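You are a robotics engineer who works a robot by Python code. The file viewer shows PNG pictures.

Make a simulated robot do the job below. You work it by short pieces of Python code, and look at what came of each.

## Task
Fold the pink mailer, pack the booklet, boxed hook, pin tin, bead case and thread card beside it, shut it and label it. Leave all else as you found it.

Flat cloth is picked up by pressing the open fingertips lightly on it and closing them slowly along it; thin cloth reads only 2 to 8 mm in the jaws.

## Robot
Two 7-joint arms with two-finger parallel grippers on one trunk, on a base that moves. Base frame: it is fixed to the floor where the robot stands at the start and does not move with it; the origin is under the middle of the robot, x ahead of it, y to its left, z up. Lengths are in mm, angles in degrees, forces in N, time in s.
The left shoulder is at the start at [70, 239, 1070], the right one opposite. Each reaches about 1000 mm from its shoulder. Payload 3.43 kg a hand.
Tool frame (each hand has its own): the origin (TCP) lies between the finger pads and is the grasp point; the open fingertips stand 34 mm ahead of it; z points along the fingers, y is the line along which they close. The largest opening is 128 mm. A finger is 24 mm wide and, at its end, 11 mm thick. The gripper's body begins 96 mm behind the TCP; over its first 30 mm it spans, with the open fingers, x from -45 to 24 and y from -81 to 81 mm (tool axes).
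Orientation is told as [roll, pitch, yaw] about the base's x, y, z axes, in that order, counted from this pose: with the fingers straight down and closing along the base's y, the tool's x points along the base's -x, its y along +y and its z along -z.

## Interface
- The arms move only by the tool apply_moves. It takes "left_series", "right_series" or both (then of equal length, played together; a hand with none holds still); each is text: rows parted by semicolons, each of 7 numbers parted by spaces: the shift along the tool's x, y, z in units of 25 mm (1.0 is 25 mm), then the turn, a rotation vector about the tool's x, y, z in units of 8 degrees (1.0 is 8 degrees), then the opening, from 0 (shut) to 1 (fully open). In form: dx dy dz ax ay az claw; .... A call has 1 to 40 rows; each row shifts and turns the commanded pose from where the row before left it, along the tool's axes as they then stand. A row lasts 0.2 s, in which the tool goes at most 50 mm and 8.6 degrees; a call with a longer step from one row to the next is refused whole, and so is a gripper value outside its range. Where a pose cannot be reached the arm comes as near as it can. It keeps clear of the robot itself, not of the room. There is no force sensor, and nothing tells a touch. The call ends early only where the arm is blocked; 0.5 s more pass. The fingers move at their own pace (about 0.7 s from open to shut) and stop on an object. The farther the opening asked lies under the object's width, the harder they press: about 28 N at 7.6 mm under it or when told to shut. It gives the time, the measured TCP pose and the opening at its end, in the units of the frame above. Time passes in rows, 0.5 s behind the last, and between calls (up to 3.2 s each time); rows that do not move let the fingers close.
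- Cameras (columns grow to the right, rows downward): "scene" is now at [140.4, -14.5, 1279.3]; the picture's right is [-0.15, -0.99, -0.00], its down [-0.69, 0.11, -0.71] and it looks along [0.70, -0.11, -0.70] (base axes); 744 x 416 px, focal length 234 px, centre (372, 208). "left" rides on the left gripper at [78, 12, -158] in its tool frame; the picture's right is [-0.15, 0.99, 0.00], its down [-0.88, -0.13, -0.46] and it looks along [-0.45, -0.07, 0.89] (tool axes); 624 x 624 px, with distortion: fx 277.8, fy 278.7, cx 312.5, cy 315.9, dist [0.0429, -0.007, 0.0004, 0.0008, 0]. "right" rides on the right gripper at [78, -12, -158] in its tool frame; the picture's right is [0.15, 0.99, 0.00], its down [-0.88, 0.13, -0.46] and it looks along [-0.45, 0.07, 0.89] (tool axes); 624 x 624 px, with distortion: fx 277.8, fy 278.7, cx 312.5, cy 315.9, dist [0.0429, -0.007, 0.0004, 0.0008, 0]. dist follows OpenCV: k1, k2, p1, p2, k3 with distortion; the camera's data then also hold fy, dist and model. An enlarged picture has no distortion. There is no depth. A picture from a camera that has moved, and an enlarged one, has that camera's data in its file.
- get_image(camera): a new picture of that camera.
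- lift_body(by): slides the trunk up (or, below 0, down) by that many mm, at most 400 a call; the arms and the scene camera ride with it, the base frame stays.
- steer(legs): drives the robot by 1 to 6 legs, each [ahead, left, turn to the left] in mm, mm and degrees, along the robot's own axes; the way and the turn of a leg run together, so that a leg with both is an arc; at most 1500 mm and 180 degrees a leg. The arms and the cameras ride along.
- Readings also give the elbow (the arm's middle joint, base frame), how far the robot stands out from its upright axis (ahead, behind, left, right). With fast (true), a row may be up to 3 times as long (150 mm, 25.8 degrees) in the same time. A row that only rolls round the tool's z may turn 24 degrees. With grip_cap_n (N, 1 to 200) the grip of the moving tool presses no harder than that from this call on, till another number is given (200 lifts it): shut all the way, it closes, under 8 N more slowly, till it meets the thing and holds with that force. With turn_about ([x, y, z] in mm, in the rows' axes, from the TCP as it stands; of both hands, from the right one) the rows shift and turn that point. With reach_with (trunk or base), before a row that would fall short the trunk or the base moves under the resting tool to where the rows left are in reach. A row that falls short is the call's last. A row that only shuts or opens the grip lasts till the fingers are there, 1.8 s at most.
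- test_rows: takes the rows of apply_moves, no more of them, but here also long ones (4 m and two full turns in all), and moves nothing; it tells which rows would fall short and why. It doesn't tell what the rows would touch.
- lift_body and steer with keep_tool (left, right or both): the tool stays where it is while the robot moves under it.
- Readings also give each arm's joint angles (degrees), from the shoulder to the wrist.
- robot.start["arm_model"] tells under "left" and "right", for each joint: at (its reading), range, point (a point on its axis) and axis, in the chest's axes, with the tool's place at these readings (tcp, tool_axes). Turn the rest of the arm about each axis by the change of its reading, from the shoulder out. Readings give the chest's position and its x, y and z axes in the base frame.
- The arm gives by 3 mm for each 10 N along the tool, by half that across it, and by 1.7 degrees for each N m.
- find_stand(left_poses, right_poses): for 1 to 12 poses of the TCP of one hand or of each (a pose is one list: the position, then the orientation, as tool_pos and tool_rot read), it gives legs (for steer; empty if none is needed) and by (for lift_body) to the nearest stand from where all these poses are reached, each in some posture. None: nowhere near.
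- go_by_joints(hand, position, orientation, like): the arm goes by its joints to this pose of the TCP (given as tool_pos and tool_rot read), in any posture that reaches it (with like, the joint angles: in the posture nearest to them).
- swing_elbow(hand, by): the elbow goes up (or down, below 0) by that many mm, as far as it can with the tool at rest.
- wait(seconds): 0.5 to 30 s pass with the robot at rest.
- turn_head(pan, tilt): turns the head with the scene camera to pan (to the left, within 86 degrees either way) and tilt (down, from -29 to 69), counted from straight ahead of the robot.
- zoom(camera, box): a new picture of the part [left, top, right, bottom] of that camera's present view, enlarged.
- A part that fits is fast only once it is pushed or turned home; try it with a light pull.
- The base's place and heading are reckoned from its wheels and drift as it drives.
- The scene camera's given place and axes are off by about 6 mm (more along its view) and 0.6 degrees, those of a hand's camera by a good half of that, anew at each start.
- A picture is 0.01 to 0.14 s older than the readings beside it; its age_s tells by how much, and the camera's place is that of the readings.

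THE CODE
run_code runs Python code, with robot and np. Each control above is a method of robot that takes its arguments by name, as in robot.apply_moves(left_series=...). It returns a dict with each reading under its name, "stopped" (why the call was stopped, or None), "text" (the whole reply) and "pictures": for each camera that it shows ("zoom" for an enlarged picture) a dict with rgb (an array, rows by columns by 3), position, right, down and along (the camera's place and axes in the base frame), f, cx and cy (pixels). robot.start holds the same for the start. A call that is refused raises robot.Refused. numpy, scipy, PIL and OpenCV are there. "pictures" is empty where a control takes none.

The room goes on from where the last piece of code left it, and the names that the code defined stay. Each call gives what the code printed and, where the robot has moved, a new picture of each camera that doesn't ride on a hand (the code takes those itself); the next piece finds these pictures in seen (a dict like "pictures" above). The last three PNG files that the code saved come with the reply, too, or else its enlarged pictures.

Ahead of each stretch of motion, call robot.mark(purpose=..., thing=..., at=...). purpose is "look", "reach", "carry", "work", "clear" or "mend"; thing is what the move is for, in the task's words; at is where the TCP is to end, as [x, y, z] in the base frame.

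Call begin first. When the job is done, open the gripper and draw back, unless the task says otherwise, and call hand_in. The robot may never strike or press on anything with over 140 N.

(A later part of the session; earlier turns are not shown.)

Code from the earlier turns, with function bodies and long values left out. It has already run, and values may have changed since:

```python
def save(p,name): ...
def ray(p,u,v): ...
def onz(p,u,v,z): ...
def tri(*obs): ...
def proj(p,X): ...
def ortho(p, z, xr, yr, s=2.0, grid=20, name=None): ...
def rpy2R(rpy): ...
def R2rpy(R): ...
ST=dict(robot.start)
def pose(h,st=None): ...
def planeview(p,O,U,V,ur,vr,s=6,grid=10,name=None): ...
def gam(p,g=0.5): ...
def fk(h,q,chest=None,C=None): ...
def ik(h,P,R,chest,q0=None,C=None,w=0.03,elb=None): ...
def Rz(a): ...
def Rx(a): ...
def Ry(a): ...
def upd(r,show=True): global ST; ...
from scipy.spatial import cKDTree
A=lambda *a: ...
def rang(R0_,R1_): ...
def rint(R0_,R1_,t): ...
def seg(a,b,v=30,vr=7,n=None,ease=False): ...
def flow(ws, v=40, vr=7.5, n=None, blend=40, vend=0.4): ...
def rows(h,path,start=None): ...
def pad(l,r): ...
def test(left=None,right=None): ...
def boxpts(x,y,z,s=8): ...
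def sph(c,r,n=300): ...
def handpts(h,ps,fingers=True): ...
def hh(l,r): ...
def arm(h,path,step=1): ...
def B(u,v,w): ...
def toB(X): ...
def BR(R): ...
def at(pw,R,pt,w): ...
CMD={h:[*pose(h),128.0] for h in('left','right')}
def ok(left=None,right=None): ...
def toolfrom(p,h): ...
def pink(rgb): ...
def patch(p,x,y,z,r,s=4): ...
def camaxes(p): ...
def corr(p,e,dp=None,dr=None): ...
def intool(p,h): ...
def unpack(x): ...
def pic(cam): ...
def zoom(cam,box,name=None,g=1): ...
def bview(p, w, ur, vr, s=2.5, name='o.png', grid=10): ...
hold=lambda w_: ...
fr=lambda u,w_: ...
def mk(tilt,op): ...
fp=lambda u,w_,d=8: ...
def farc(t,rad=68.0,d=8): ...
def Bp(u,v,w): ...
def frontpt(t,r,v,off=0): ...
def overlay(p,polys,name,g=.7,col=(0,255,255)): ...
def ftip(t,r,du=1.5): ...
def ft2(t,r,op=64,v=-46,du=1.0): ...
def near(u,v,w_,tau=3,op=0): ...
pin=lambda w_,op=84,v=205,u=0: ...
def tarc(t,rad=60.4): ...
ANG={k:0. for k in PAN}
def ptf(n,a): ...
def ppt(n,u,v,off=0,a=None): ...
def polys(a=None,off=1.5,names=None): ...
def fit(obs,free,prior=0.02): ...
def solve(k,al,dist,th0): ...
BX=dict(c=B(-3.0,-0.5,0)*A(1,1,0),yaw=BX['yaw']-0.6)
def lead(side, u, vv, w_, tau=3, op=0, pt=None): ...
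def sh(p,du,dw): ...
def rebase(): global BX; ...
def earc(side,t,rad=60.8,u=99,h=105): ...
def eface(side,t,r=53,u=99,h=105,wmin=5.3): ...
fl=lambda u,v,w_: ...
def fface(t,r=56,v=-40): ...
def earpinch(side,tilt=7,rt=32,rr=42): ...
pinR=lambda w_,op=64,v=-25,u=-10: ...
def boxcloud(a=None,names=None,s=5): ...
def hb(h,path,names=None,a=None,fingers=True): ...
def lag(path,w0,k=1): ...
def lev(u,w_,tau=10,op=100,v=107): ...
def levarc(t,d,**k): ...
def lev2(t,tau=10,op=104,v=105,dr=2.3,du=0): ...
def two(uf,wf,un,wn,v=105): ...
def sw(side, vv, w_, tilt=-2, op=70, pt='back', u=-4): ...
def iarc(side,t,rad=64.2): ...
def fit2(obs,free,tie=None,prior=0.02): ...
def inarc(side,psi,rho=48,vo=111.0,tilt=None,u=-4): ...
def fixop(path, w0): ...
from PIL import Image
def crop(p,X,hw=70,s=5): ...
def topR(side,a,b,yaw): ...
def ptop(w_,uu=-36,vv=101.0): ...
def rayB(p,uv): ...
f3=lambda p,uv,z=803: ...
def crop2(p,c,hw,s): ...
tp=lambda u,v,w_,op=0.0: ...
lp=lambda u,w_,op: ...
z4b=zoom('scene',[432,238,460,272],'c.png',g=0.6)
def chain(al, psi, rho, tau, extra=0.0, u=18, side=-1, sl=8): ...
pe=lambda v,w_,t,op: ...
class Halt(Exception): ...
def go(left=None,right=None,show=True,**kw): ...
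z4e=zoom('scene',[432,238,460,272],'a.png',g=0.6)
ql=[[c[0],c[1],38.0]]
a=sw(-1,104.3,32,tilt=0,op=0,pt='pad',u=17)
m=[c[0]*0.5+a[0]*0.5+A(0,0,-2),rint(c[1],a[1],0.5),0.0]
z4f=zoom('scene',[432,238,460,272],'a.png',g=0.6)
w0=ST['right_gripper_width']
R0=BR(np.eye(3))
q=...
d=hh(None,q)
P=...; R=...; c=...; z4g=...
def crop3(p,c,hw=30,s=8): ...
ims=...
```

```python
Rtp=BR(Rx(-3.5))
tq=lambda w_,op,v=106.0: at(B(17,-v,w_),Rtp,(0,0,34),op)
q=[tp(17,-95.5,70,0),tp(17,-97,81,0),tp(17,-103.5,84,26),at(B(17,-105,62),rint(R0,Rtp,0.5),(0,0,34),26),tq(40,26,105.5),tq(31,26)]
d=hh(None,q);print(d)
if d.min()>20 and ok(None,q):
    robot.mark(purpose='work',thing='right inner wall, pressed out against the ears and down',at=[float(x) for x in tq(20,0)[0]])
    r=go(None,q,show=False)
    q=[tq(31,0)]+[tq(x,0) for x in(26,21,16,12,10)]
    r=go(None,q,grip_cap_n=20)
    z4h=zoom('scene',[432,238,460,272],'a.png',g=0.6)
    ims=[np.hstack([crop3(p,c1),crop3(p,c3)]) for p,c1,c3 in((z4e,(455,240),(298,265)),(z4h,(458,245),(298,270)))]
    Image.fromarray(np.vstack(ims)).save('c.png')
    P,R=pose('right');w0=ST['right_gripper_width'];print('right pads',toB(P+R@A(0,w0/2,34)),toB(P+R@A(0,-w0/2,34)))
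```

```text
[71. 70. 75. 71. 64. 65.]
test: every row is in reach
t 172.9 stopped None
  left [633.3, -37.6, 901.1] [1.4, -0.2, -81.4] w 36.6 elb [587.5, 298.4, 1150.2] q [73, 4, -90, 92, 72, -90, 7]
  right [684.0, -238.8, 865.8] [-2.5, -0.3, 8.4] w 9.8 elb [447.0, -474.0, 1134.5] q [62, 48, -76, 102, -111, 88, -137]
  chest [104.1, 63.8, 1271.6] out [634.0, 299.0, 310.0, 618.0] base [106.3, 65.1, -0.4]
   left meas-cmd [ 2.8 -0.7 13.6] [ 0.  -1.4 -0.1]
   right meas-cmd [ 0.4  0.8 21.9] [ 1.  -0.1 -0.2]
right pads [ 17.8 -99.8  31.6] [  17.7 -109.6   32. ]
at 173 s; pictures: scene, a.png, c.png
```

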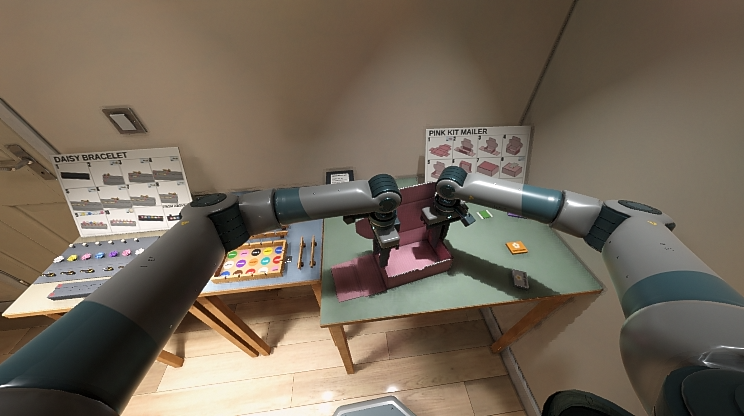

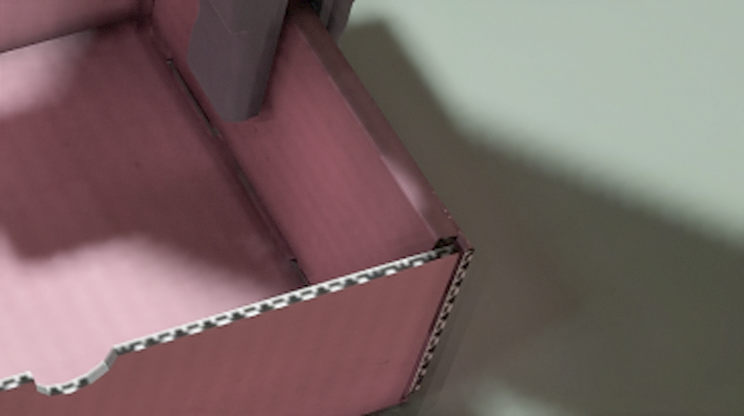

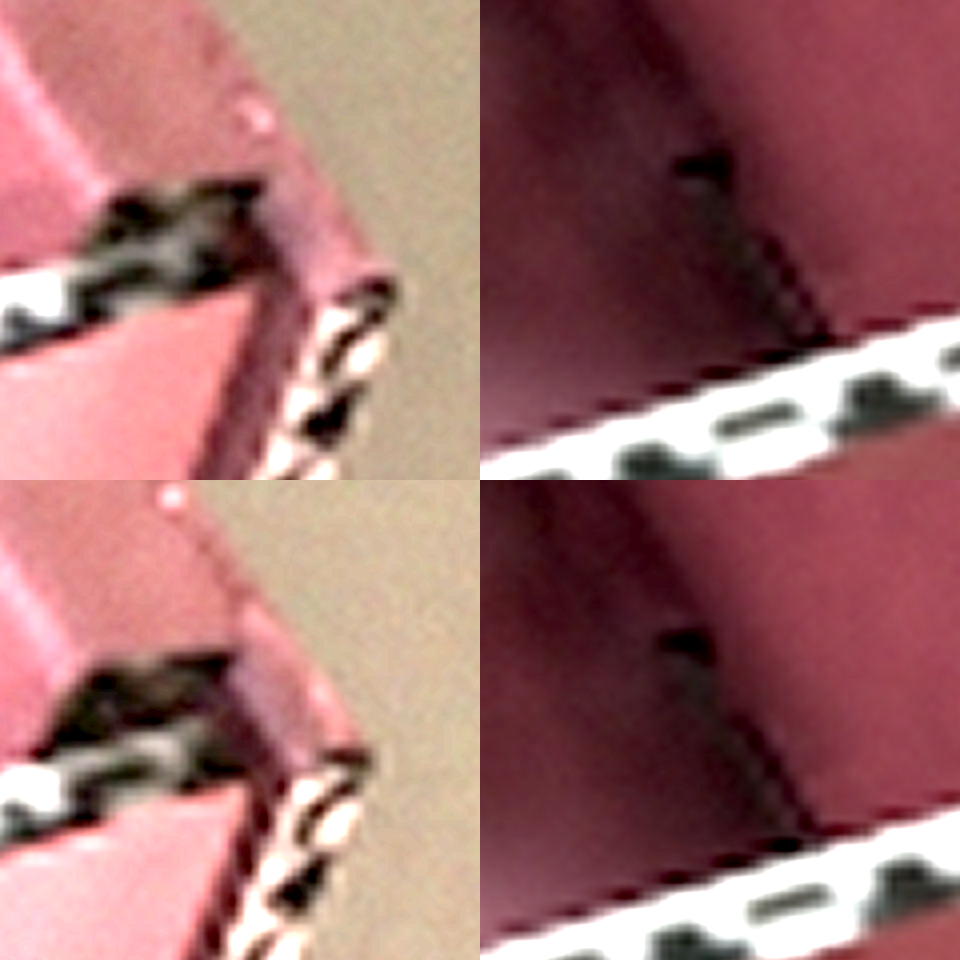

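```python
P,R=pose('right');RP=[P,R,10.0];TR=cKDTree(handpts('right',RP));TB=cKDTree(boxcloud(None,['lid','tuck','dL','dR','front','back','efL','ebL']))
for a in(28,33,38):
  for b in(38,42,46):
    for uu in(-36,-42):
        R_=topR(-1,a,b,-90);H=handpts('left',at(B(uu,-101,72),R_,(0,-11,34),0));print(a,b,uu,round(TR.query(H)[0].min()),round(TB.query(H)[0].min()),end=' | ')
  print()
Rt=topR(-1,30,42,-90)
def ptop(w_,uu=-42,vv=100.5): return at(B(uu,-vv,w_),Rt,(0,-11,34),0)
c=CMD['left']
W1=[c[0]+A(0,0,30)+Rz(BX['yaw'])@A(-6,-6,0),rint(c[1],Rt,0.07),32]
W2=at(B(-34,0,106),rint(c[1],Rt,0.68),(0,0,34),0)
pl=flow([c,W1,W2,ptop(94,vv=88),ptop(80)],v=38,vr=7.5,blend=25)
pl=fixop(pl,c[2]);pl=[[p[0],p[1],0.0 if p[2]<3.3 else p[2]] for p in pl]
up=[[p[0]+A(3.9,1.5,8.5),p[1],p[2]] for p in pl]
print(len(pl),[round(p[2]) for p in pl])
print(hh(pl,[RP]),hh(up,[RP]));print(hb('left',pl,['front','efL','ebL','back']));print(hb('left',pl,['lid','tuck','dL']))
```

```text
28 38 -36 3 24 | 28 38 -42 4 22 | 28 42 -36 4 22 | 28 42 -42 4 20 | 28 46 -36 3 20 | 28 46 -42 3 18 | 
33 38 -36 12 23 | 33 38 -42 15 21 | 33 42 -36 15 21 | 33 42 -42 15 19 | 33 46 -36 15 19 | 33 46 -42 15 17 | 
38 38 -36 11 22 | 38 38 -42 17 19 | 38 42 -36 20 20 | 38 42 -42 25 17 | 38 46 -36 21 18 | 38 46 -42 27 15 | 
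10 [38, 30, 23, 16, 9, 0, 0, 0, 0, 0]
[73. 73. 61. 51. 45. 40. 34. 30. 17.  8.] [74. 74. 64. 54. 46. 35. 31. 25. 17.  9.]
[ 2. 14. 28. 35. 36. 39. 38. 37. 34. 27.]
[ 20.  32.  50.  67.  85.  99. 100. 100.  99.  98.]
at 173 s; pictures: none, as the robot has not moved
```

```python
Rt=topR(-1,38,43,-90)
def ptop(w_,uu=-41,vv=100.0): return at(B(uu,-vv,w_),Rt,(0,-11,34),0)
W1=[c[0]+A(0,0,30)+Rz(BX['yaw'])@A(-6,-6,0),rint(c[1],Rt,0.07),32]
W2=at(B(-34,0,106),rint(c[1],Rt,0.68),(0,0,34),0)
pl=flow([c,W1,W2,ptop(94,vv=88),ptop(79)],v=38,vr=7.5,blend=25)
pl=fixop(pl,c[2]);pl=[[p[0],p[1],0.0 if p[2]<3.3 else p[2]] for p in pl]
up=[[p[0]+A(3.9,1.5,8.5),p[1],p[2]] for p in pl]
d1,d2=hh(pl,[RP]),hh(up,[RP]);d3=hb('left',pl[1:],['front','efL','ebL','back']);print(d1,d2,d3)
if min(d1.min(),d2.min())>15 and d3.min()>8 and ok(pl,None):
    r=go(None,[tq(20,0,105.6),tq(28,0,105.4)],grip_cap_n=12,show=False)
    robot.mark(purpose='reach',thing='top of the right side wall',at=[float(x) for x in pl[-1][0]])
    r=go(pl,None)
    pl_=pic('left')
    def tabz(nm1='a.png',nm2='b.png',h='left',side=-1):
        p=pic(h);out=[]
        for uu,nm in((-36,nm1),(36,nm2)):
            c_=proj(p,B(uu,side*101,3))[0];out.append(zoom(h,[c_[0]-25,c_[1]-25,c_[0]+25,c_[1]+25],nm,g=0.6))
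        return out
    T0=tabz()
    z2=zoom('right',[260,110,420,330],'c.png',g=0.6)
    P,R=pose('left');print(toB(P+R@A(0,-11,34)))
```

```text
[73. 75. 66. 59. 54. 46. 40. 36. 32. 25. 25.] [75. 76. 69. 62. 54. 41. 33. 30. 29. 21. 21.] [13. 25. 35. 36. 37. 39. 38. 38. 33. 24.]
test: every row is in reach
t 177.1 stopped None
  left [614.9, -225.3, 910.6] [50.3, -26.3, -109.7] w 0.0 elb [555.2, 223.5, 1089.2] q [65, -6, -103, 101, 9, -72, 25]
  right [681.3, -241.4, 864.2] [-2.9, 0.0, 8.3] w 9.6 elb [445.1, -475.6, 1132.6] q [62, 48, -76, 103, -112, 88, -136]
  chest [107.6, 62.5, 1271.3] out [632.0, 299.0, 303.0, 621.0] base [106.3, 65.2, -0.4]
   left meas-cmd [ 2.5 -0.   4.5] [ 0.3 -0.6 -0.1]
   right meas-cmd [-2.2 -2.4  2.3] [ 0.6  0.1 -0.3]
[ -38.2 -100.3   83.5]
at 177 s; pictures: scene, a.png, b.png, c.png
```

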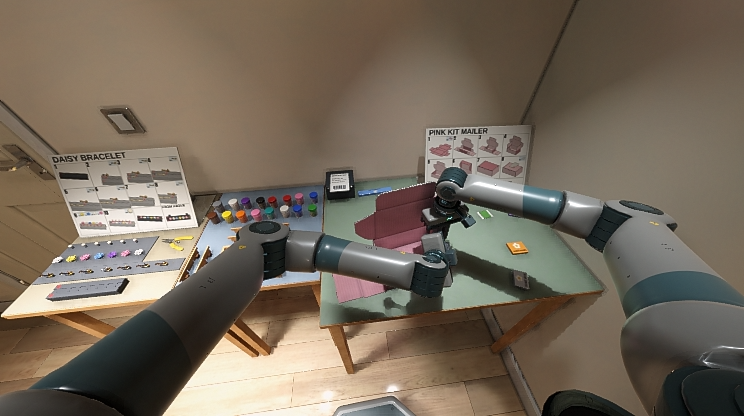

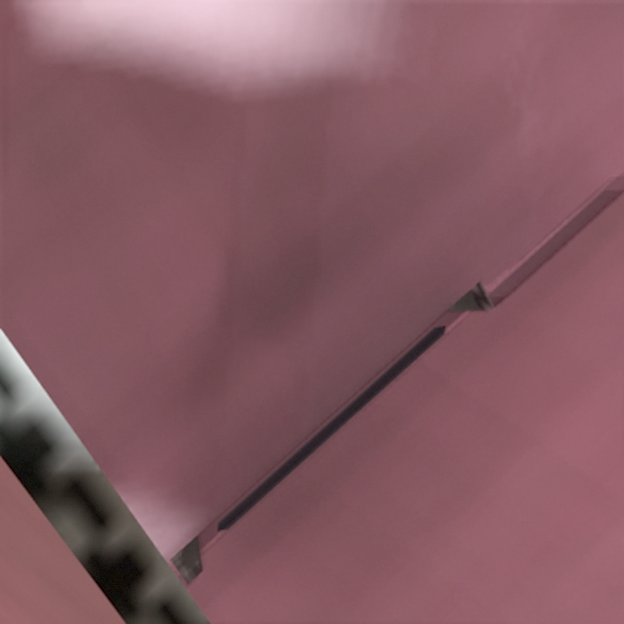

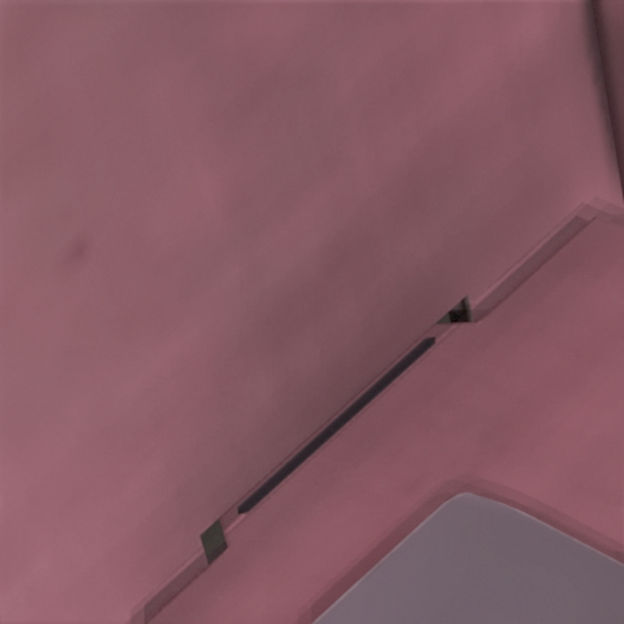

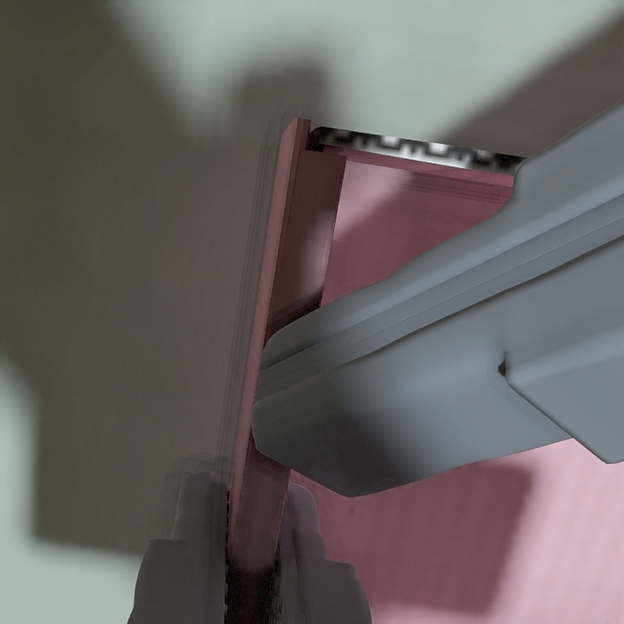

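```python
CMD['left'][0]=CMD['left'][0]+A(2.5,-0.5,4.5)
print('el',np.degrees(np.arctan2(*(toB(T0[0]['position'])-A(0,-99,3))[[2,1]])),f3(T0[0],(479,281)),f3(T0[0],(492,309)),f3(T0[0],(440,331)))
q=[ptop(x,uu=-39.5,vv=100.5) for x in(77,71,66,62)]
robot.mark(purpose='work',thing='top of the right side wall, pressed down so its tabs click',at=[float(x) for x in q[-1][0]])
r=go(q,None)
T1=tabz()
z2=zoom('right',[260,110,420,330],'c.png',g=0.6)
P,R=pose('left');print(toB(P+R@A(0,-11,34)))
```

```text
el 44.914589434187874 [ -24.2 -109.4    3. ] [ -24.3 -112.2    3. ] [ -28.6 -110.4    3. ]
t 178.1 stopped None
  left [612.9, -225.8, 898.7] [51.3, -27.1, -110.3] w 0.0 elb [550.0, 225.6, 1074.9] q [64, -6, -104, 100, 6, -70, 26]
  right [681.1, -240.2, 859.7] [-2.6, -0.4, 8.3] w 10.1 elb [445.2, -474.4, 1131.6] q [62, 48, -76, 103, -112, 88, -136]
  chest [107.3, 62.6, 1271.5] out [631.0, 299.0, 303.0, 621.0] base [106.3, 65.2, -0.4]
   left meas-cmd [-1.  -0.3  9.6] [-0.8 -1.1 -0.2]
   right meas-cmd [-2.4 -1.2 -2.2] [ 0.9 -0.3 -0.3]
[ -40.2 -101.1   72.1]
at 178 s; pictures: scene, a.png, b.png, c.png
```

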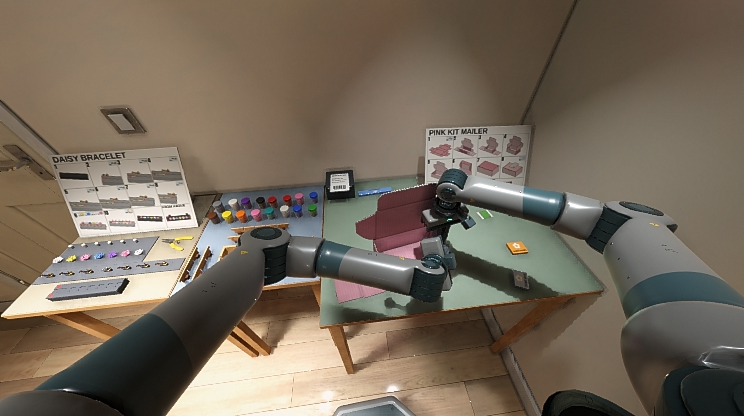

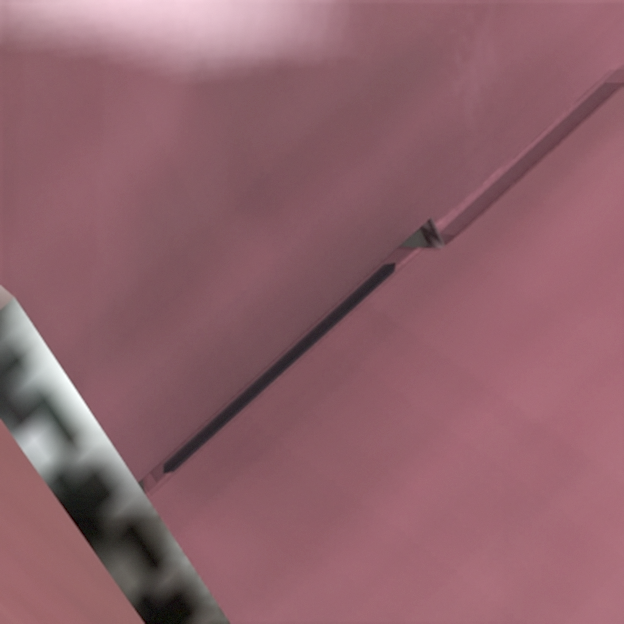

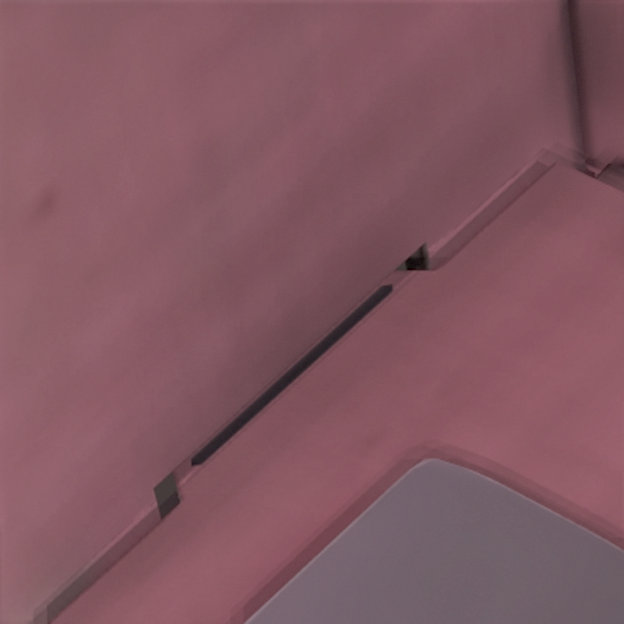

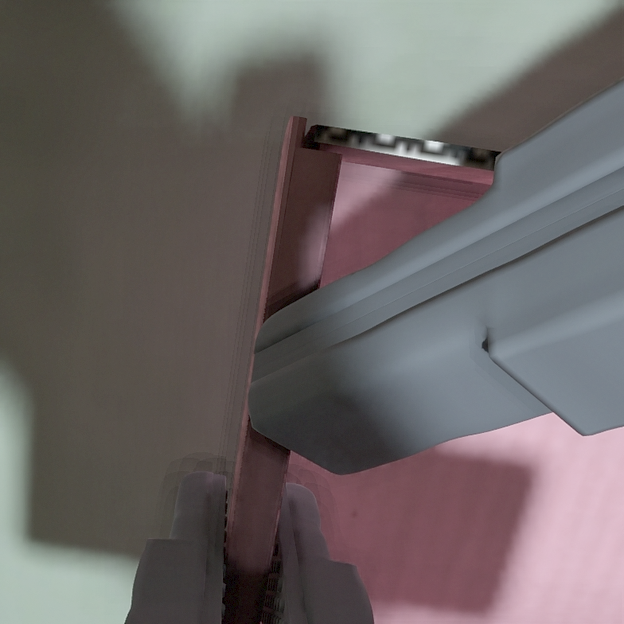

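```python
r=go([ptop(61,uu=-39.5,vv=101),ptop(59.5,uu=-39.5,vv=101),ptop(59.5,uu=-39.5,vv=101)],[tq(23,0,105.4),tq(18,0,105.4),tq(17,0,105.4)])
T2=tabz()
pl_=pic('left')
c_=proj(pl_,B(-68,-105,73))[0];e1c=zoom('left',[c_[0]-20,c_[1]-20,c_[0]+20,c_[1]+20],'c.png',g=0.6)
P,R=pose('left');print(toB(P+R@A(0,-11,34)))
P,R=pose('right');w0=ST['right_gripper_width'];print('right pads',toB(P+R@A(0,w0/2,34)),toB(P+R@A(0,-w0/2,34)))
```

```text
t 178.9 stopped None
  left [614.3, -225.4, 896.9] [51.9, -27.0, -110.5] w 0.0 elb [547.0, 226.2, 1073.4] q [63, -6, -104, 99, 5, -70, 26]
  right [681.6, -240.4, 858.1] [-2.8, 0.0, 8.2] w 10.3 elb [447.7, -476.2, 1131.1] q [62, 48, -77, 102, -112, 88, -136]
  chest [104.3, 62.8, 1271.1] out [633.0, 299.0, 304.0, 618.0] base [106.3, 65.1, -0.4]
   left meas-cmd [ 0.3  0.6 10.3] [-0.9 -1.7 -0.1]
   right meas-cmd [-1.9 -1.4  7.2] [ 0.7  0.1 -0.4]
[ -38.4 -101.    70.5]
right pads [  15.  -101.    23.9] [  14.9 -111.3   24.4]
at 179 s; pictures: scene, a.png, b.png, c.png
```

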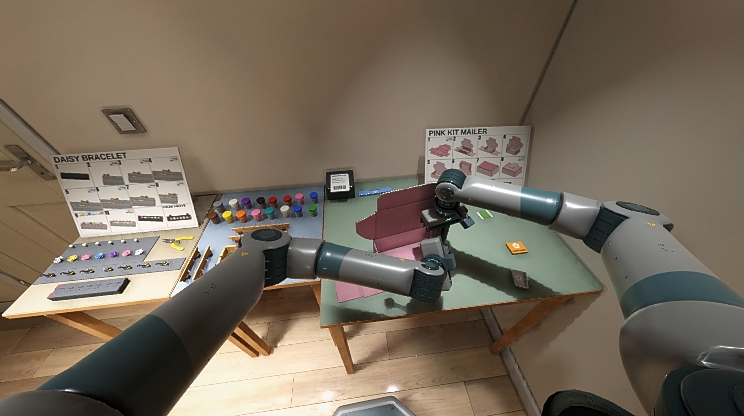

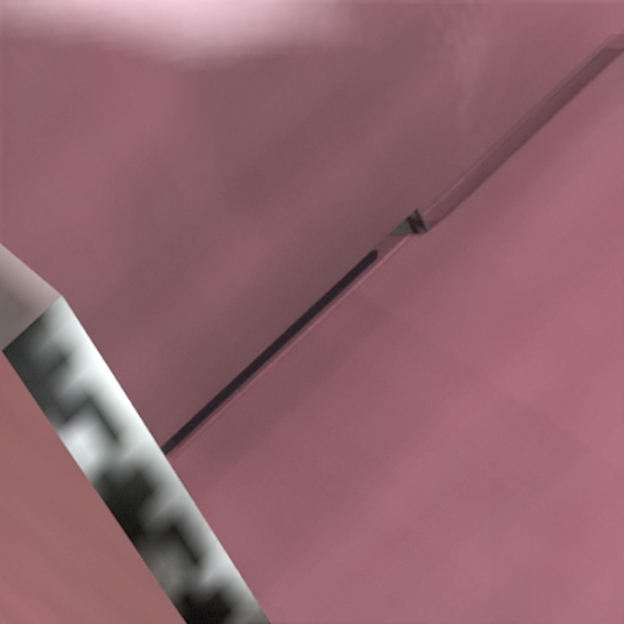

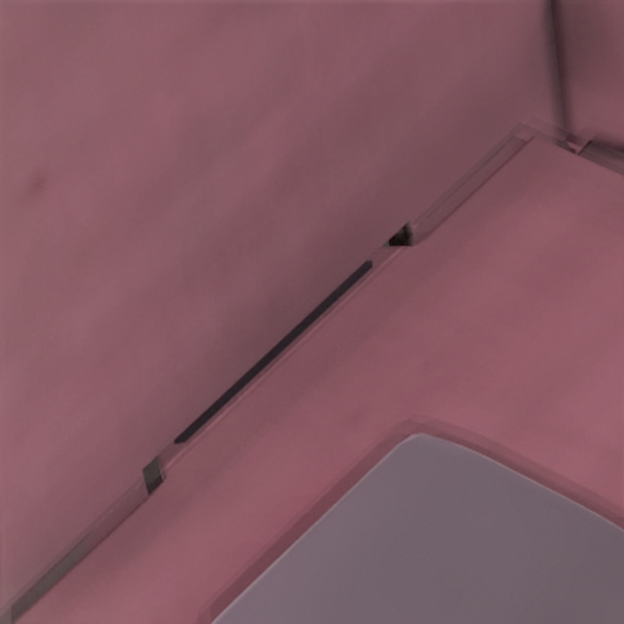

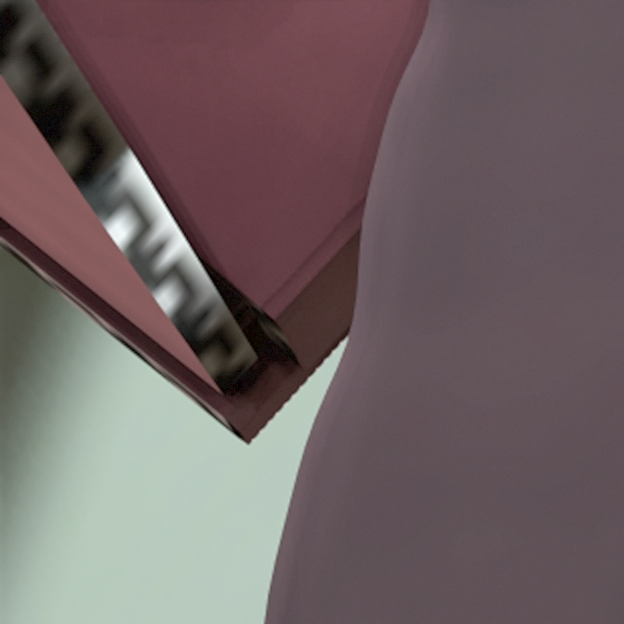

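```python
r=go([ptop(57.5,uu=-39.5,vv=101.5),ptop(55.5,uu=-39.5,vv=101.5),ptop(55.5,uu=-39.5,vv=101.5)],None)
T3=tabz()
pl_=pic('left')
c_=proj(pl_,B(-68,-105,73))[0];e1d=zoom('left',[c_[0]-20,c_[1]-20,c_[0]+20,c_[1]+20],'c.png',g=0.6)
P,R=pose('left');print(toB(P+R@A(0,-11,34)))
```

```text
t 179.6 stopped None
  left [614.2, -226.3, 897.3] [52.3, -27.3, -110.6] w 0.0 elb [544.7, 226.4, 1070.8] q [63, -6, -104, 99, 5, -70, 26]
  right [681.6, -240.4, 857.6] [-2.7, 0.0, 8.2] w 10.3 elb [447.7, -476.2, 1131.1] q [62, 48, -77, 102, -112, 88, -136]
  chest [104.9, 63.3, 1272.0] out [633.0, 299.0, 304.0, 618.0] base [106.3, 65.2, -0.4]
   left meas-cmd [ 0.1  0.2 14.7] [-1.3 -1.9 -0.1]
   right meas-cmd [-1.9 -1.4  6.7] [ 0.8  0.1 -0.4]
[ -38.6 -102.    71.1]
at 180 s; pictures: scene, a.png, b.png, c.png
```

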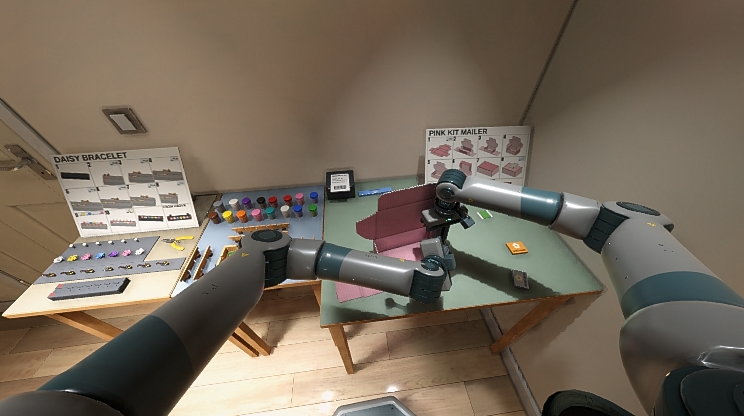

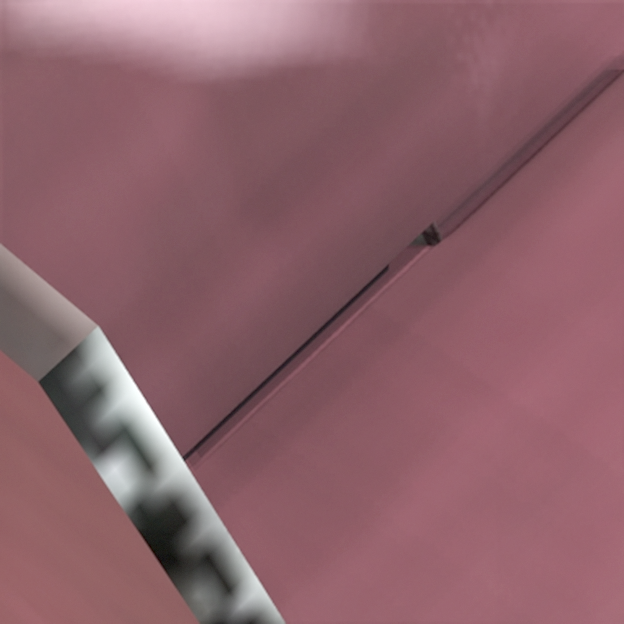

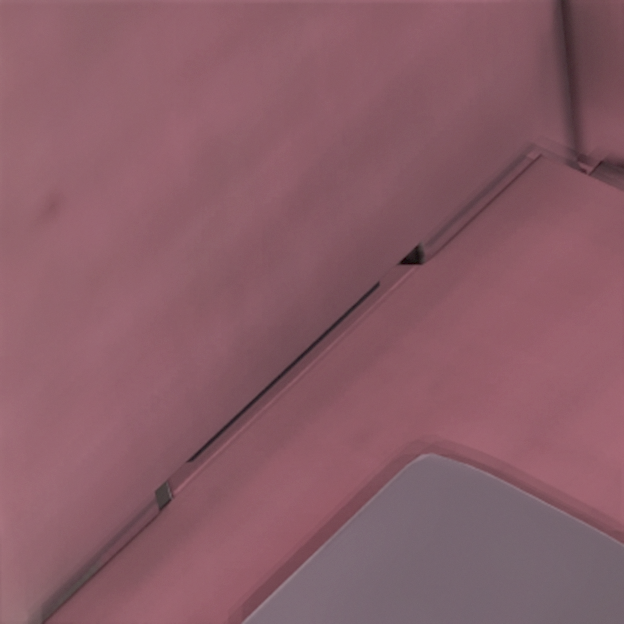

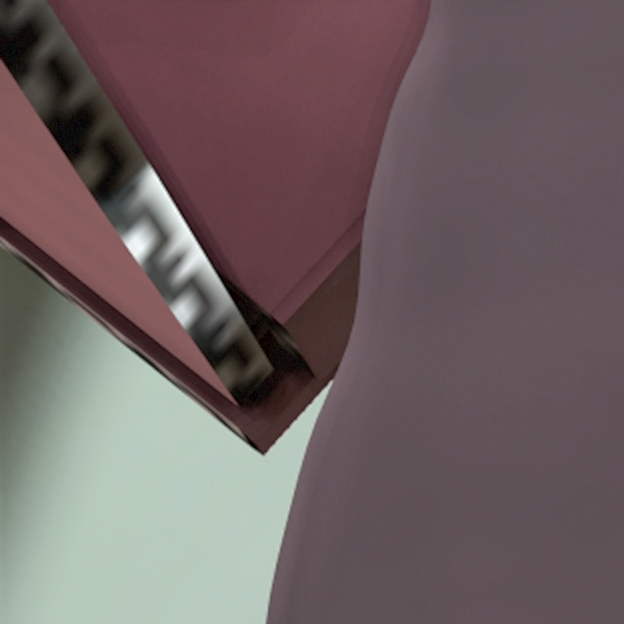

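```python
ql=[ptop(x,uu=-39.5,vv=101) for x in(63,72,80,81)]
a=tp(17,-105,24,22)
qr=[tq(21,0,105.4),[tq(23,0,105.4)[0],rint(Rtp,R0,0.5),0.0],a,a]
robot.mark(purpose='work',thing='check that the tabs of the right side wall hold',at=[float(x) for x in a[0]])
r=go(ql,qr)
T4=tabz()
z2=zoom('right',[260,110,420,330],'c.png',g=0.6)
```

```text
t 181.4 stopped None
  left [614.7, -225.9, 909.4] [50.2, -26.3, -109.7] w 0.0 elb [553.6, 224.0, 1085.2] q [65, -6, -103, 100, 9, -72, 25]
  right [682.3, -243.4, 858.8] [-0.1, 0.2, 8.4] w 22.2 elb [443.0, -479.6, 1131.4] q [61, 49, -76, 102, -110, 86, -138]
  chest [108.7, 62.3, 1271.2] out [635.0, 299.0, 303.0, 625.0] base [106.3, 65.2, -0.4]
   left meas-cmd [0.7 0.1 1.3] [ 0.3 -0.5 -0.1]
   right meas-cmd [-1.4 -2.8  0.8] [-0.1  0.2 -0.2]
at 181 s; pictures: scene, a.png, b.png, c.png
```

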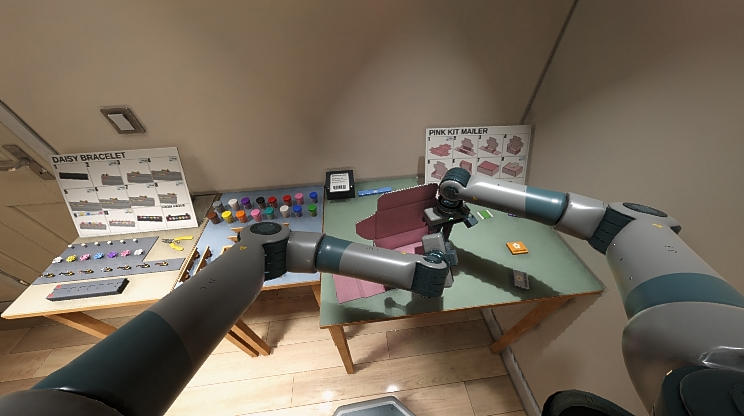

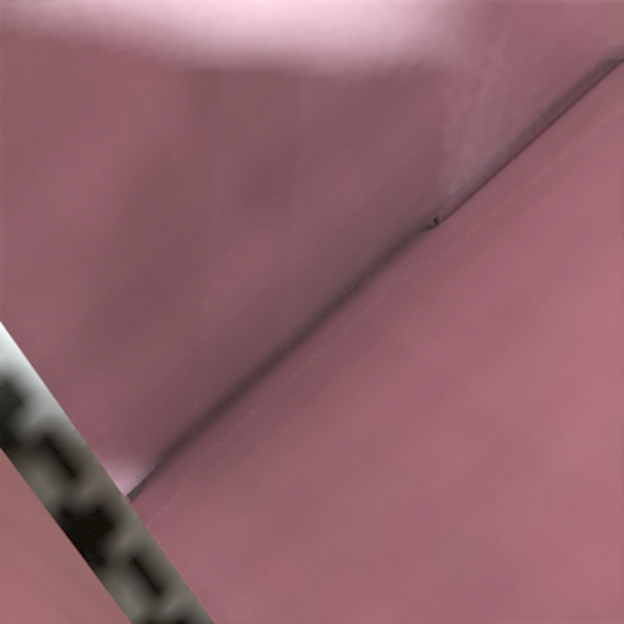

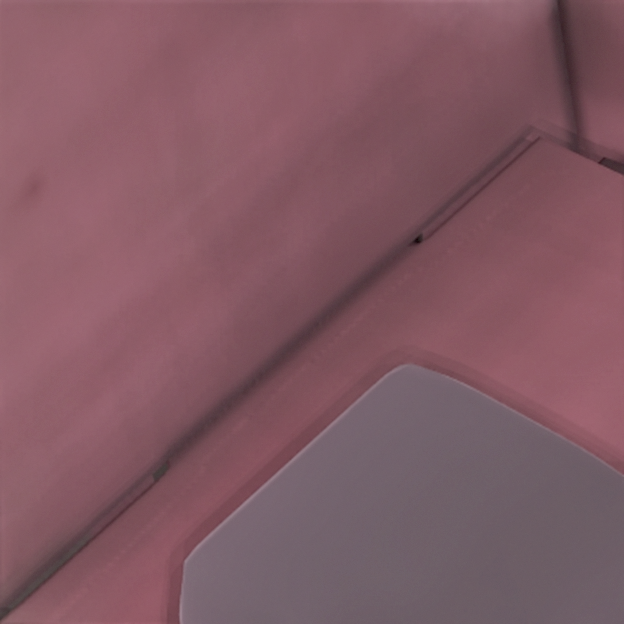

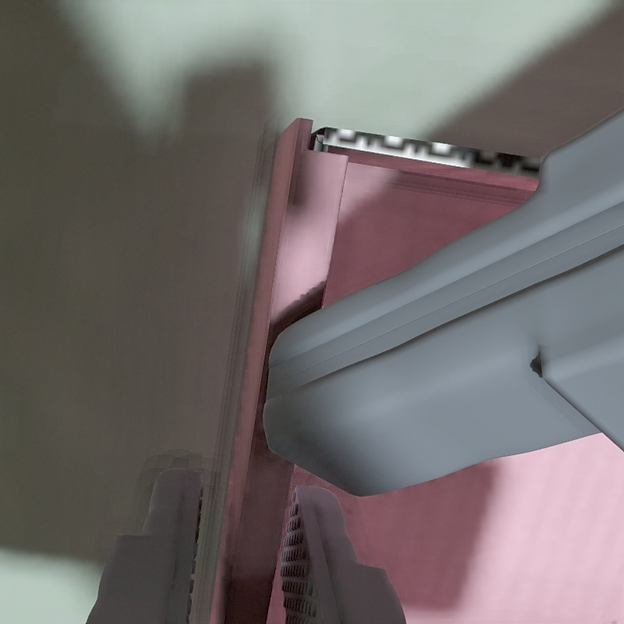

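```python
hold=tp(17,-104.6,24,0)
c=CMD['left'];RS=sw(1,262,22)[1]
W1=at(B(-42,-70,112),rint(Rt,RS,0.10),(0,0,34),5)
W2=at(B(-50,60,125),rint(Rt,RS,0.55),(0,0,34),40)
W3=at(B(-20,230,100),rint(Rt,RS,0.92),(0,0,34),70)
end=sw(1,264,22,u=0)
pl=flow([c,W1,W2,W3,end],v=42,vr=7.8,blend=45)
pl=fixop(pl,0)
RP=[hold[0],hold[1],9.0]
d1=hh(pl,[RP]);d3=hb('left',pl,['front','efL','ebL','back']);d4=hb('left',pl,['lid','tuck','dL']);print(len(pl),d1,d3,d4)
ok(pl,None);arm('left',pl,4)
zs=zoom('scene',[270,215,400,315],'a.png',g=0.9)
print(end[0],end[0]+end[1]@A(-12,46,34),end[0]+end[1]@A(12,46,34))
```

```text
18 [ 27.  35.  36.  31.  28.  38.  55.  72.  84. 101.  98. 105. 125. 154. 181. 210. 234. 247.] [ 31.  32.  32.  31.  31.  34.  35.  38.  40.  38.  35.  38.  52.  72.  96. 121. 140. 143.] [ 99. 104. 108. 108. 107. 105. 104. 104. 103.  98.  93.  95. 106. 103.  87.  69.  72.  78.]
test: every row is in reach
   0 [ 610. -219.  915.] [65, -6, -101, 101, 11, -74, 27] 0.0 [ 553.  223. 1084.]
   4 [ 590. -154.  942.] [60, -6, -90, 109, 20, -98, 40] 0.0 [ 542.  227. 1063.]
   8 [579. -82. 953.] [57, -4, -78, 112, 32, -115, 59] 0.0 [ 534.  242. 1044.]
   12 [589.  38. 940.] [59, 10, -72, 115, 53, -115, 82] 0.0 [ 545.  346. 1058.]
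   16 [603. 154. 869.] [50, 25, -66, 113, 57, -108, 83] 0.0 [ 493.  456. 1027.]
   17 [605. 166. 858.] [49, 26, -66, 112, 57, -107, 82] 0.0 [ 486.  466. 1024.]
[604.7 165.9 857.6] [609.5 214.3 825.2] [585.7 210.7 825.2]
at 181 s; pictures: scene, a.png
```

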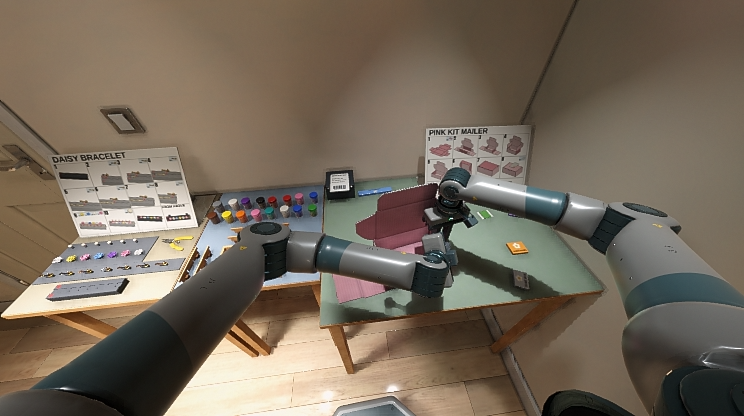

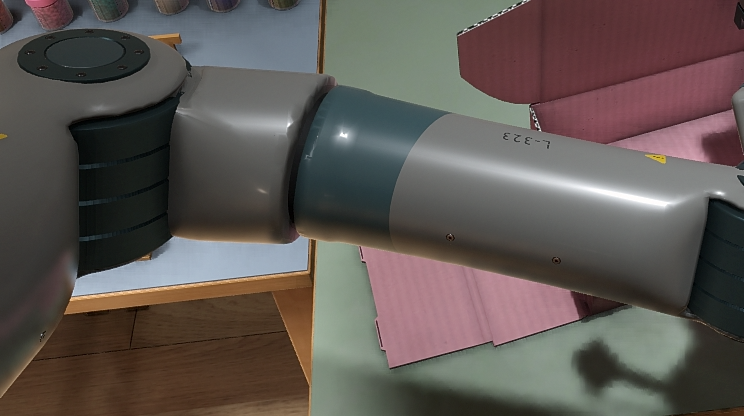

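```python
qr=[hold,hold,hold,tp(17,-104.6,21,0),tp(17,-104.6,18,0)]
robot.mark(purpose='reach',thing='edge of the left side wall of the pink mailer',at=[float(x) for x in pl[-1][0]])
r=go(pl,qr,grip_cap_n=20)
z1=zoom('scene',[320,190,480,310],'a.png',g=0.7)
z3=zoom('left',[60,100,460,500],'b.png',g=0.7)
z2=zoom('right',[200,100,620,520],'c.png',g=0.7)
```

```text
t 186.2 stopped None
  left [606.4, 166.5, 856.6] [2.1, -0.4, 8.3] w 67.1 elb [524.8, 489.2, 1104.5] q [64, 30, -85, 112, 66, -93, 90]
  right [681.7, -241.1, 858.7] [-0.1, 0.2, 8.4] w 8.9 elb [440.7, -479.5, 1131.9] q [61, 49, -76, 101, -110, 86, -138]
  chest [106.9, 64.5, 1270.7] out [635.0, 299.0, 492.0, 623.0] base [106.3, 65.2, -0.4]
   left meas-cmd [ 1.7  0.6 -1. ] [ 0.2 -0.4 -0.3]
   right meas-cmd [-2.  -0.9  6.7] [-0.1  0.2 -0.2]
at 186 s; pictures: scene, a.png, b.png, c.png
```

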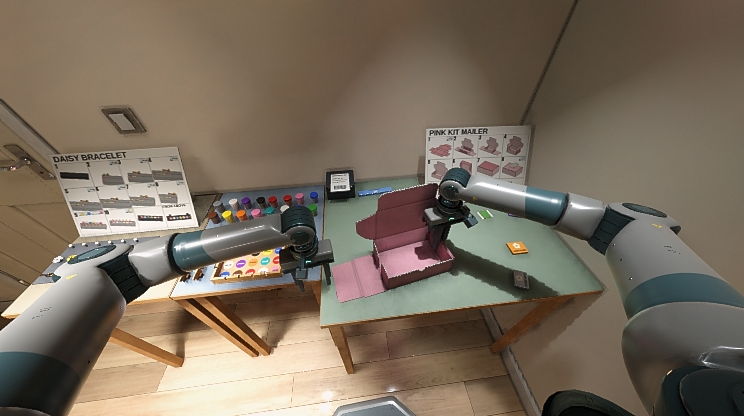

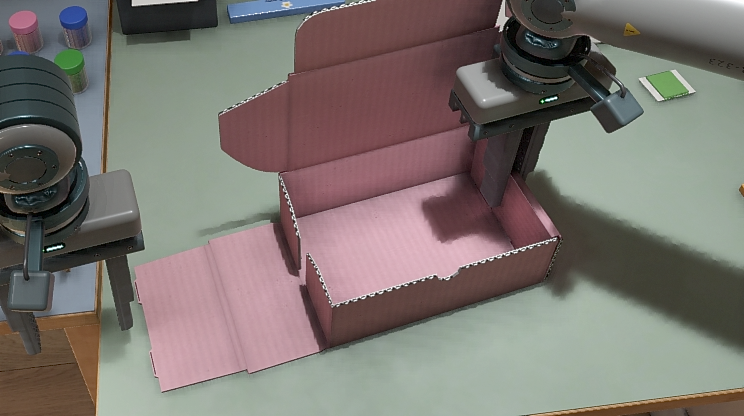

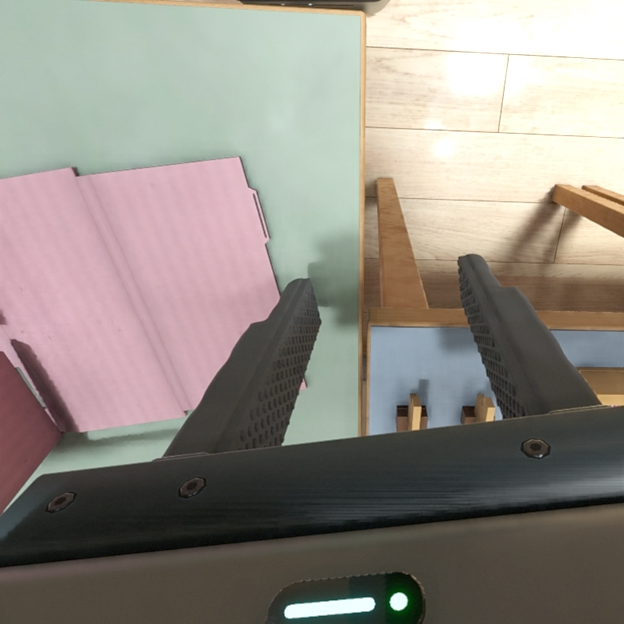

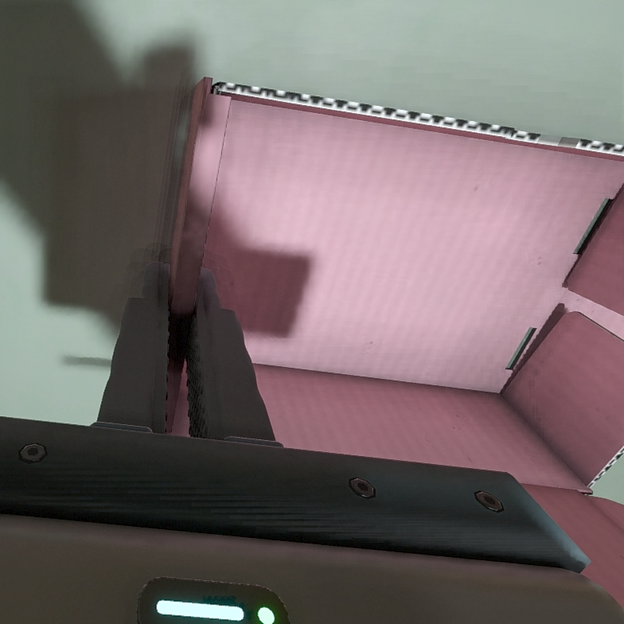

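```python
ANG.update(oR=90,sR=90,iR=90,oL=0,sL=0,iL=0,front=89,back=87,lid=0,tuck=5)
obs=[(z1,'iL',-63,253.5,1.5,(161,390)),(z1,'iL',63,253.5,1.5,(135,268)),(z1,'oL',-70,179,1.5,(248,372)),(z1,'oL',70,179,1.5,(208,241)),(z1,'front',-139.3,105,0,(331,305)),(z1,'front',-139.3,-105,0,(557,238)),(z1,'back',138.5,105,0,(280,174)),
(z1,'efL',-121.5,169,0,(307,252)),(z1,'dL',243,158.5,0,(219,114)),(z1,'dL',198,158.5,0,(220,148)),(z1,'lid',272,96.5,0,(288,76)),(z1,'tuck',314,92,0,(296,33)),
(z3,'iL',-63,253.5,1.5,(240,157)),(z3,'oL',-70,179,1.5,(73,168)),(z3,'iL',-66,185,1.5,(90,175)),(z3,'oL',70,179,1.5,(185,416)),(z3,'iL',63,253.5,1.5,(307,386)),(z3,'iL',-47,256.5,1.5,(256,190)),(z3,'iL',-25,256.5,1.5,(270,238)),
(z2,'front',-139.3,-105,0,(215,86)),(z2,'base',67.2,103.5,1.5,(500,393)),(z2,'back',138.5,105,1.5,(588,490))]
fit(obs,['du','dv','dyaw','front','back','lid','tuck','efL','dL'])
print('left cam edge',[f3(z3,x) for x in((240,157),(307,386),(256,190),(270,238),(73,168),(185,416))])
print('model edge',toB(ppt('iL',-63,253.5)).round(1),toB(ppt('iL',63,253.5)).round(1))
overlay(z1,polys(),'a.png')
```

```text
{'du': np.float64(-3.0), 'dv': np.float64(-0.2), 'dyaw': np.float64(-0.5), 'front': np.float64(92.2), 'back': np.float64(83.0), 'lid': np.float64(9.3), 'tuck': np.float64(-7.4), 'efL': np.float64(92.2), 'dL': np.float64(-0.3)} res [1.7 2.2 1.4 1.1 0.8 0.8 2.6 1.5 1.9 0.5 0.4 3.  1.2 2.9 2.7 1.9 2.9 1.9 1.6 0.4 2.  1.5]
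left cam edge [array([-63.7, 254.9,   3. ]), array([ 59.6, 254.6,   3. ]), array([-49. , 257.7,   3. ]), array([-26.5, 257.8,   3. ]), array([-70.9, 181.6,   3. ]), array([ 67.3, 179.8,   3. ])]
model edge [-63.7 253.9   1.5] [ 62.3 252.7   1.5]
at 186 s; pictures: a.png
```

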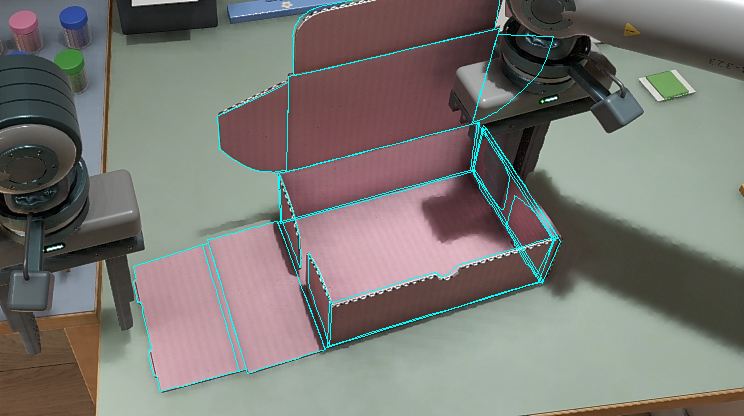

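```python
ANG.update(du=-2,dv=0.8,dyaw=-0.3,front=91,back=84.5,lid=7);rebase()
CMD['left'][0]=CMD['left'][0]+A(1,0,-0.7);OP=CMD['left'][2];print(OP)
def iarc2(t,rad=64.2,u=6):
    a=np.radians(t);return sw(1,179+6*np.cos(a/2)+rad*np.cos(a),1.5+6*np.sin(a/2)+rad*np.sin(a),op=OP,u=u)
q=[sw(1,260,9,op=OP,u=5),sw(1,257.5,1.5,op=OP,u=6),sw(1,255.5,-0.8,op=OP,u=6),sw(1,252,-0.8,op=OP,u=6)]+[iarc2(t) for t in(-2,1.5,6,12,20,29)]
if ok(q,None):
    robot.mark(purpose='work',thing='left side wall of the pink mailer',at=[float(x) for x in sw(1,100,24,pt='pad',op=10,u=17)[0]])
    r=go(q,None)
    z1=zoom('scene',[310,230,420,310],'a.png',g=0.8)
    z3=zoom('left',[60,100,460,500],'b.png',g=0.7)
    P,R=pose('left');print(toB(P+R@A(0,-OP/2-11,34)))
```

```text
{'c': array([ 649. , -138.9,    0. ]), 'yaw': np.float64(8.348225530378322)}
66.90154326737681
test: every row is in reach
t 188.6 stopped None
  left [612.9, 145.9, 871.6] [2.6, -0.5, 8.5] w 65.8 elb [537.3, 465.3, 1106.5] q [65, 26, -84, 110, 67, -95, 91]
  right [682.5, -242.1, 858.3] [-0.2, 0.2, 8.4] w 8.9 elb [441.9, -478.7, 1132.4] q [61, 49, -76, 101, -110, 86, -138]
  chest [107.0, 64.7, 1271.0] out [635.0, 299.0, 469.0, 623.0] base [106.3, 65.2, -0.4]
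   left meas-cmd [-0.8  2.7  1.9] [ 0.7 -0.4  0.2]
   right meas-cmd [-1.2 -1.9  6.3] [-0.2  0.2 -0.2]
[  6.  244.2  35.6]
at 189 s; pictures: scene, a.png, b.png
```

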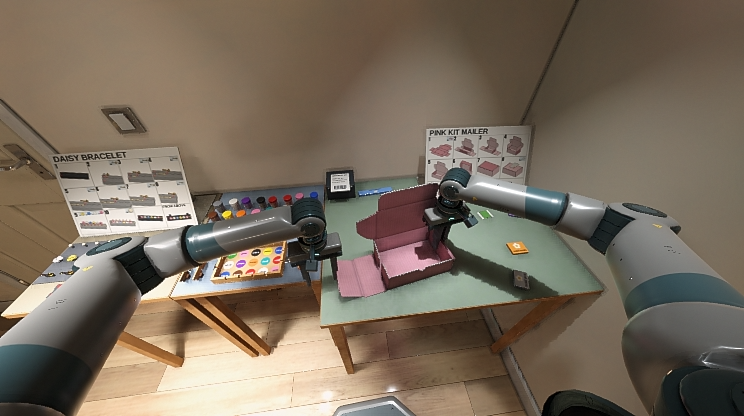

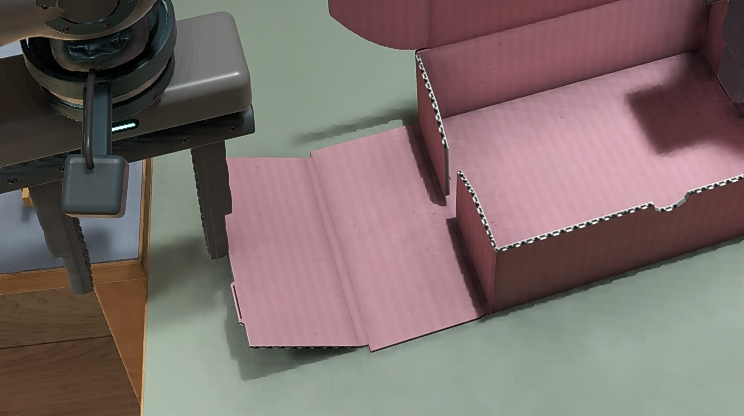

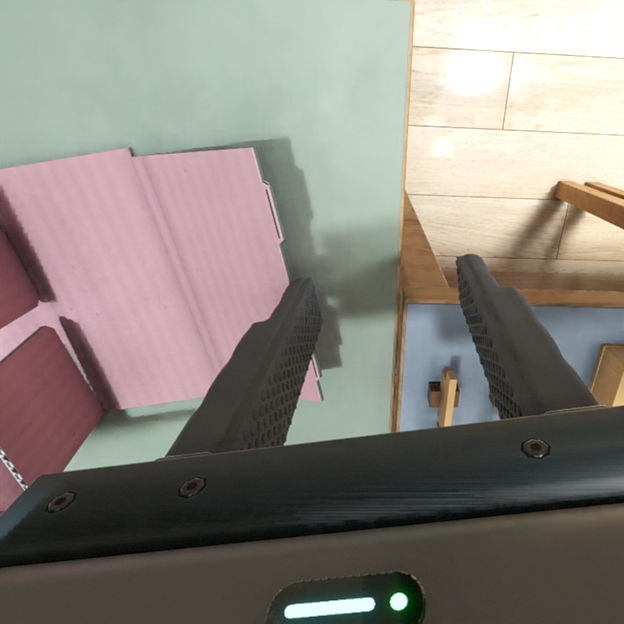

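```python
q=[iarc2(t,rd) for t,rd in((39,64.2),(51,64),(63,63.2),(75,62.2),(85,61),(90,61))]
if ok(q,None):
    r=go(q,None)
    z1=zoom('scene',[320,225,410,305],'a.png',g=0.8)
    z3=zoom('left',[140,130,400,430],'b.png',g=0.7)
    P,R=pose('left');print(toB(P+R@A(0,-OP/2-11,34)))
```

```text
test: every row is in reach
t 190.3 stopped None
  left [623.1, 84.0, 906.1] [1.7, -0.5, 8.4] w 67.1 elb [561.5, 413.4, 1122.3] q [68, 19, -83, 107, 70, -97, 94]
  right [682.5, -242.3, 858.3] [-0.1, 0.3, 8.4] w 8.9 elb [441.9, -478.7, 1132.4] q [61, 49, -76, 101, -110, 86, -138]
  chest [107.6, 63.7, 1270.7] out [636.0, 299.0, 411.0, 623.0] base [106.3, 65.1, -0.4]
   left meas-cmd [ 1.  -2.1  3.8] [-0.2 -0.5  0.1]
   right meas-cmd [-1.2 -2.1  6.3] [-0.1  0.3 -0.2]
[  7.1 180.9  70.8]
at 190 s; pictures: scene, a.png, b.png
```

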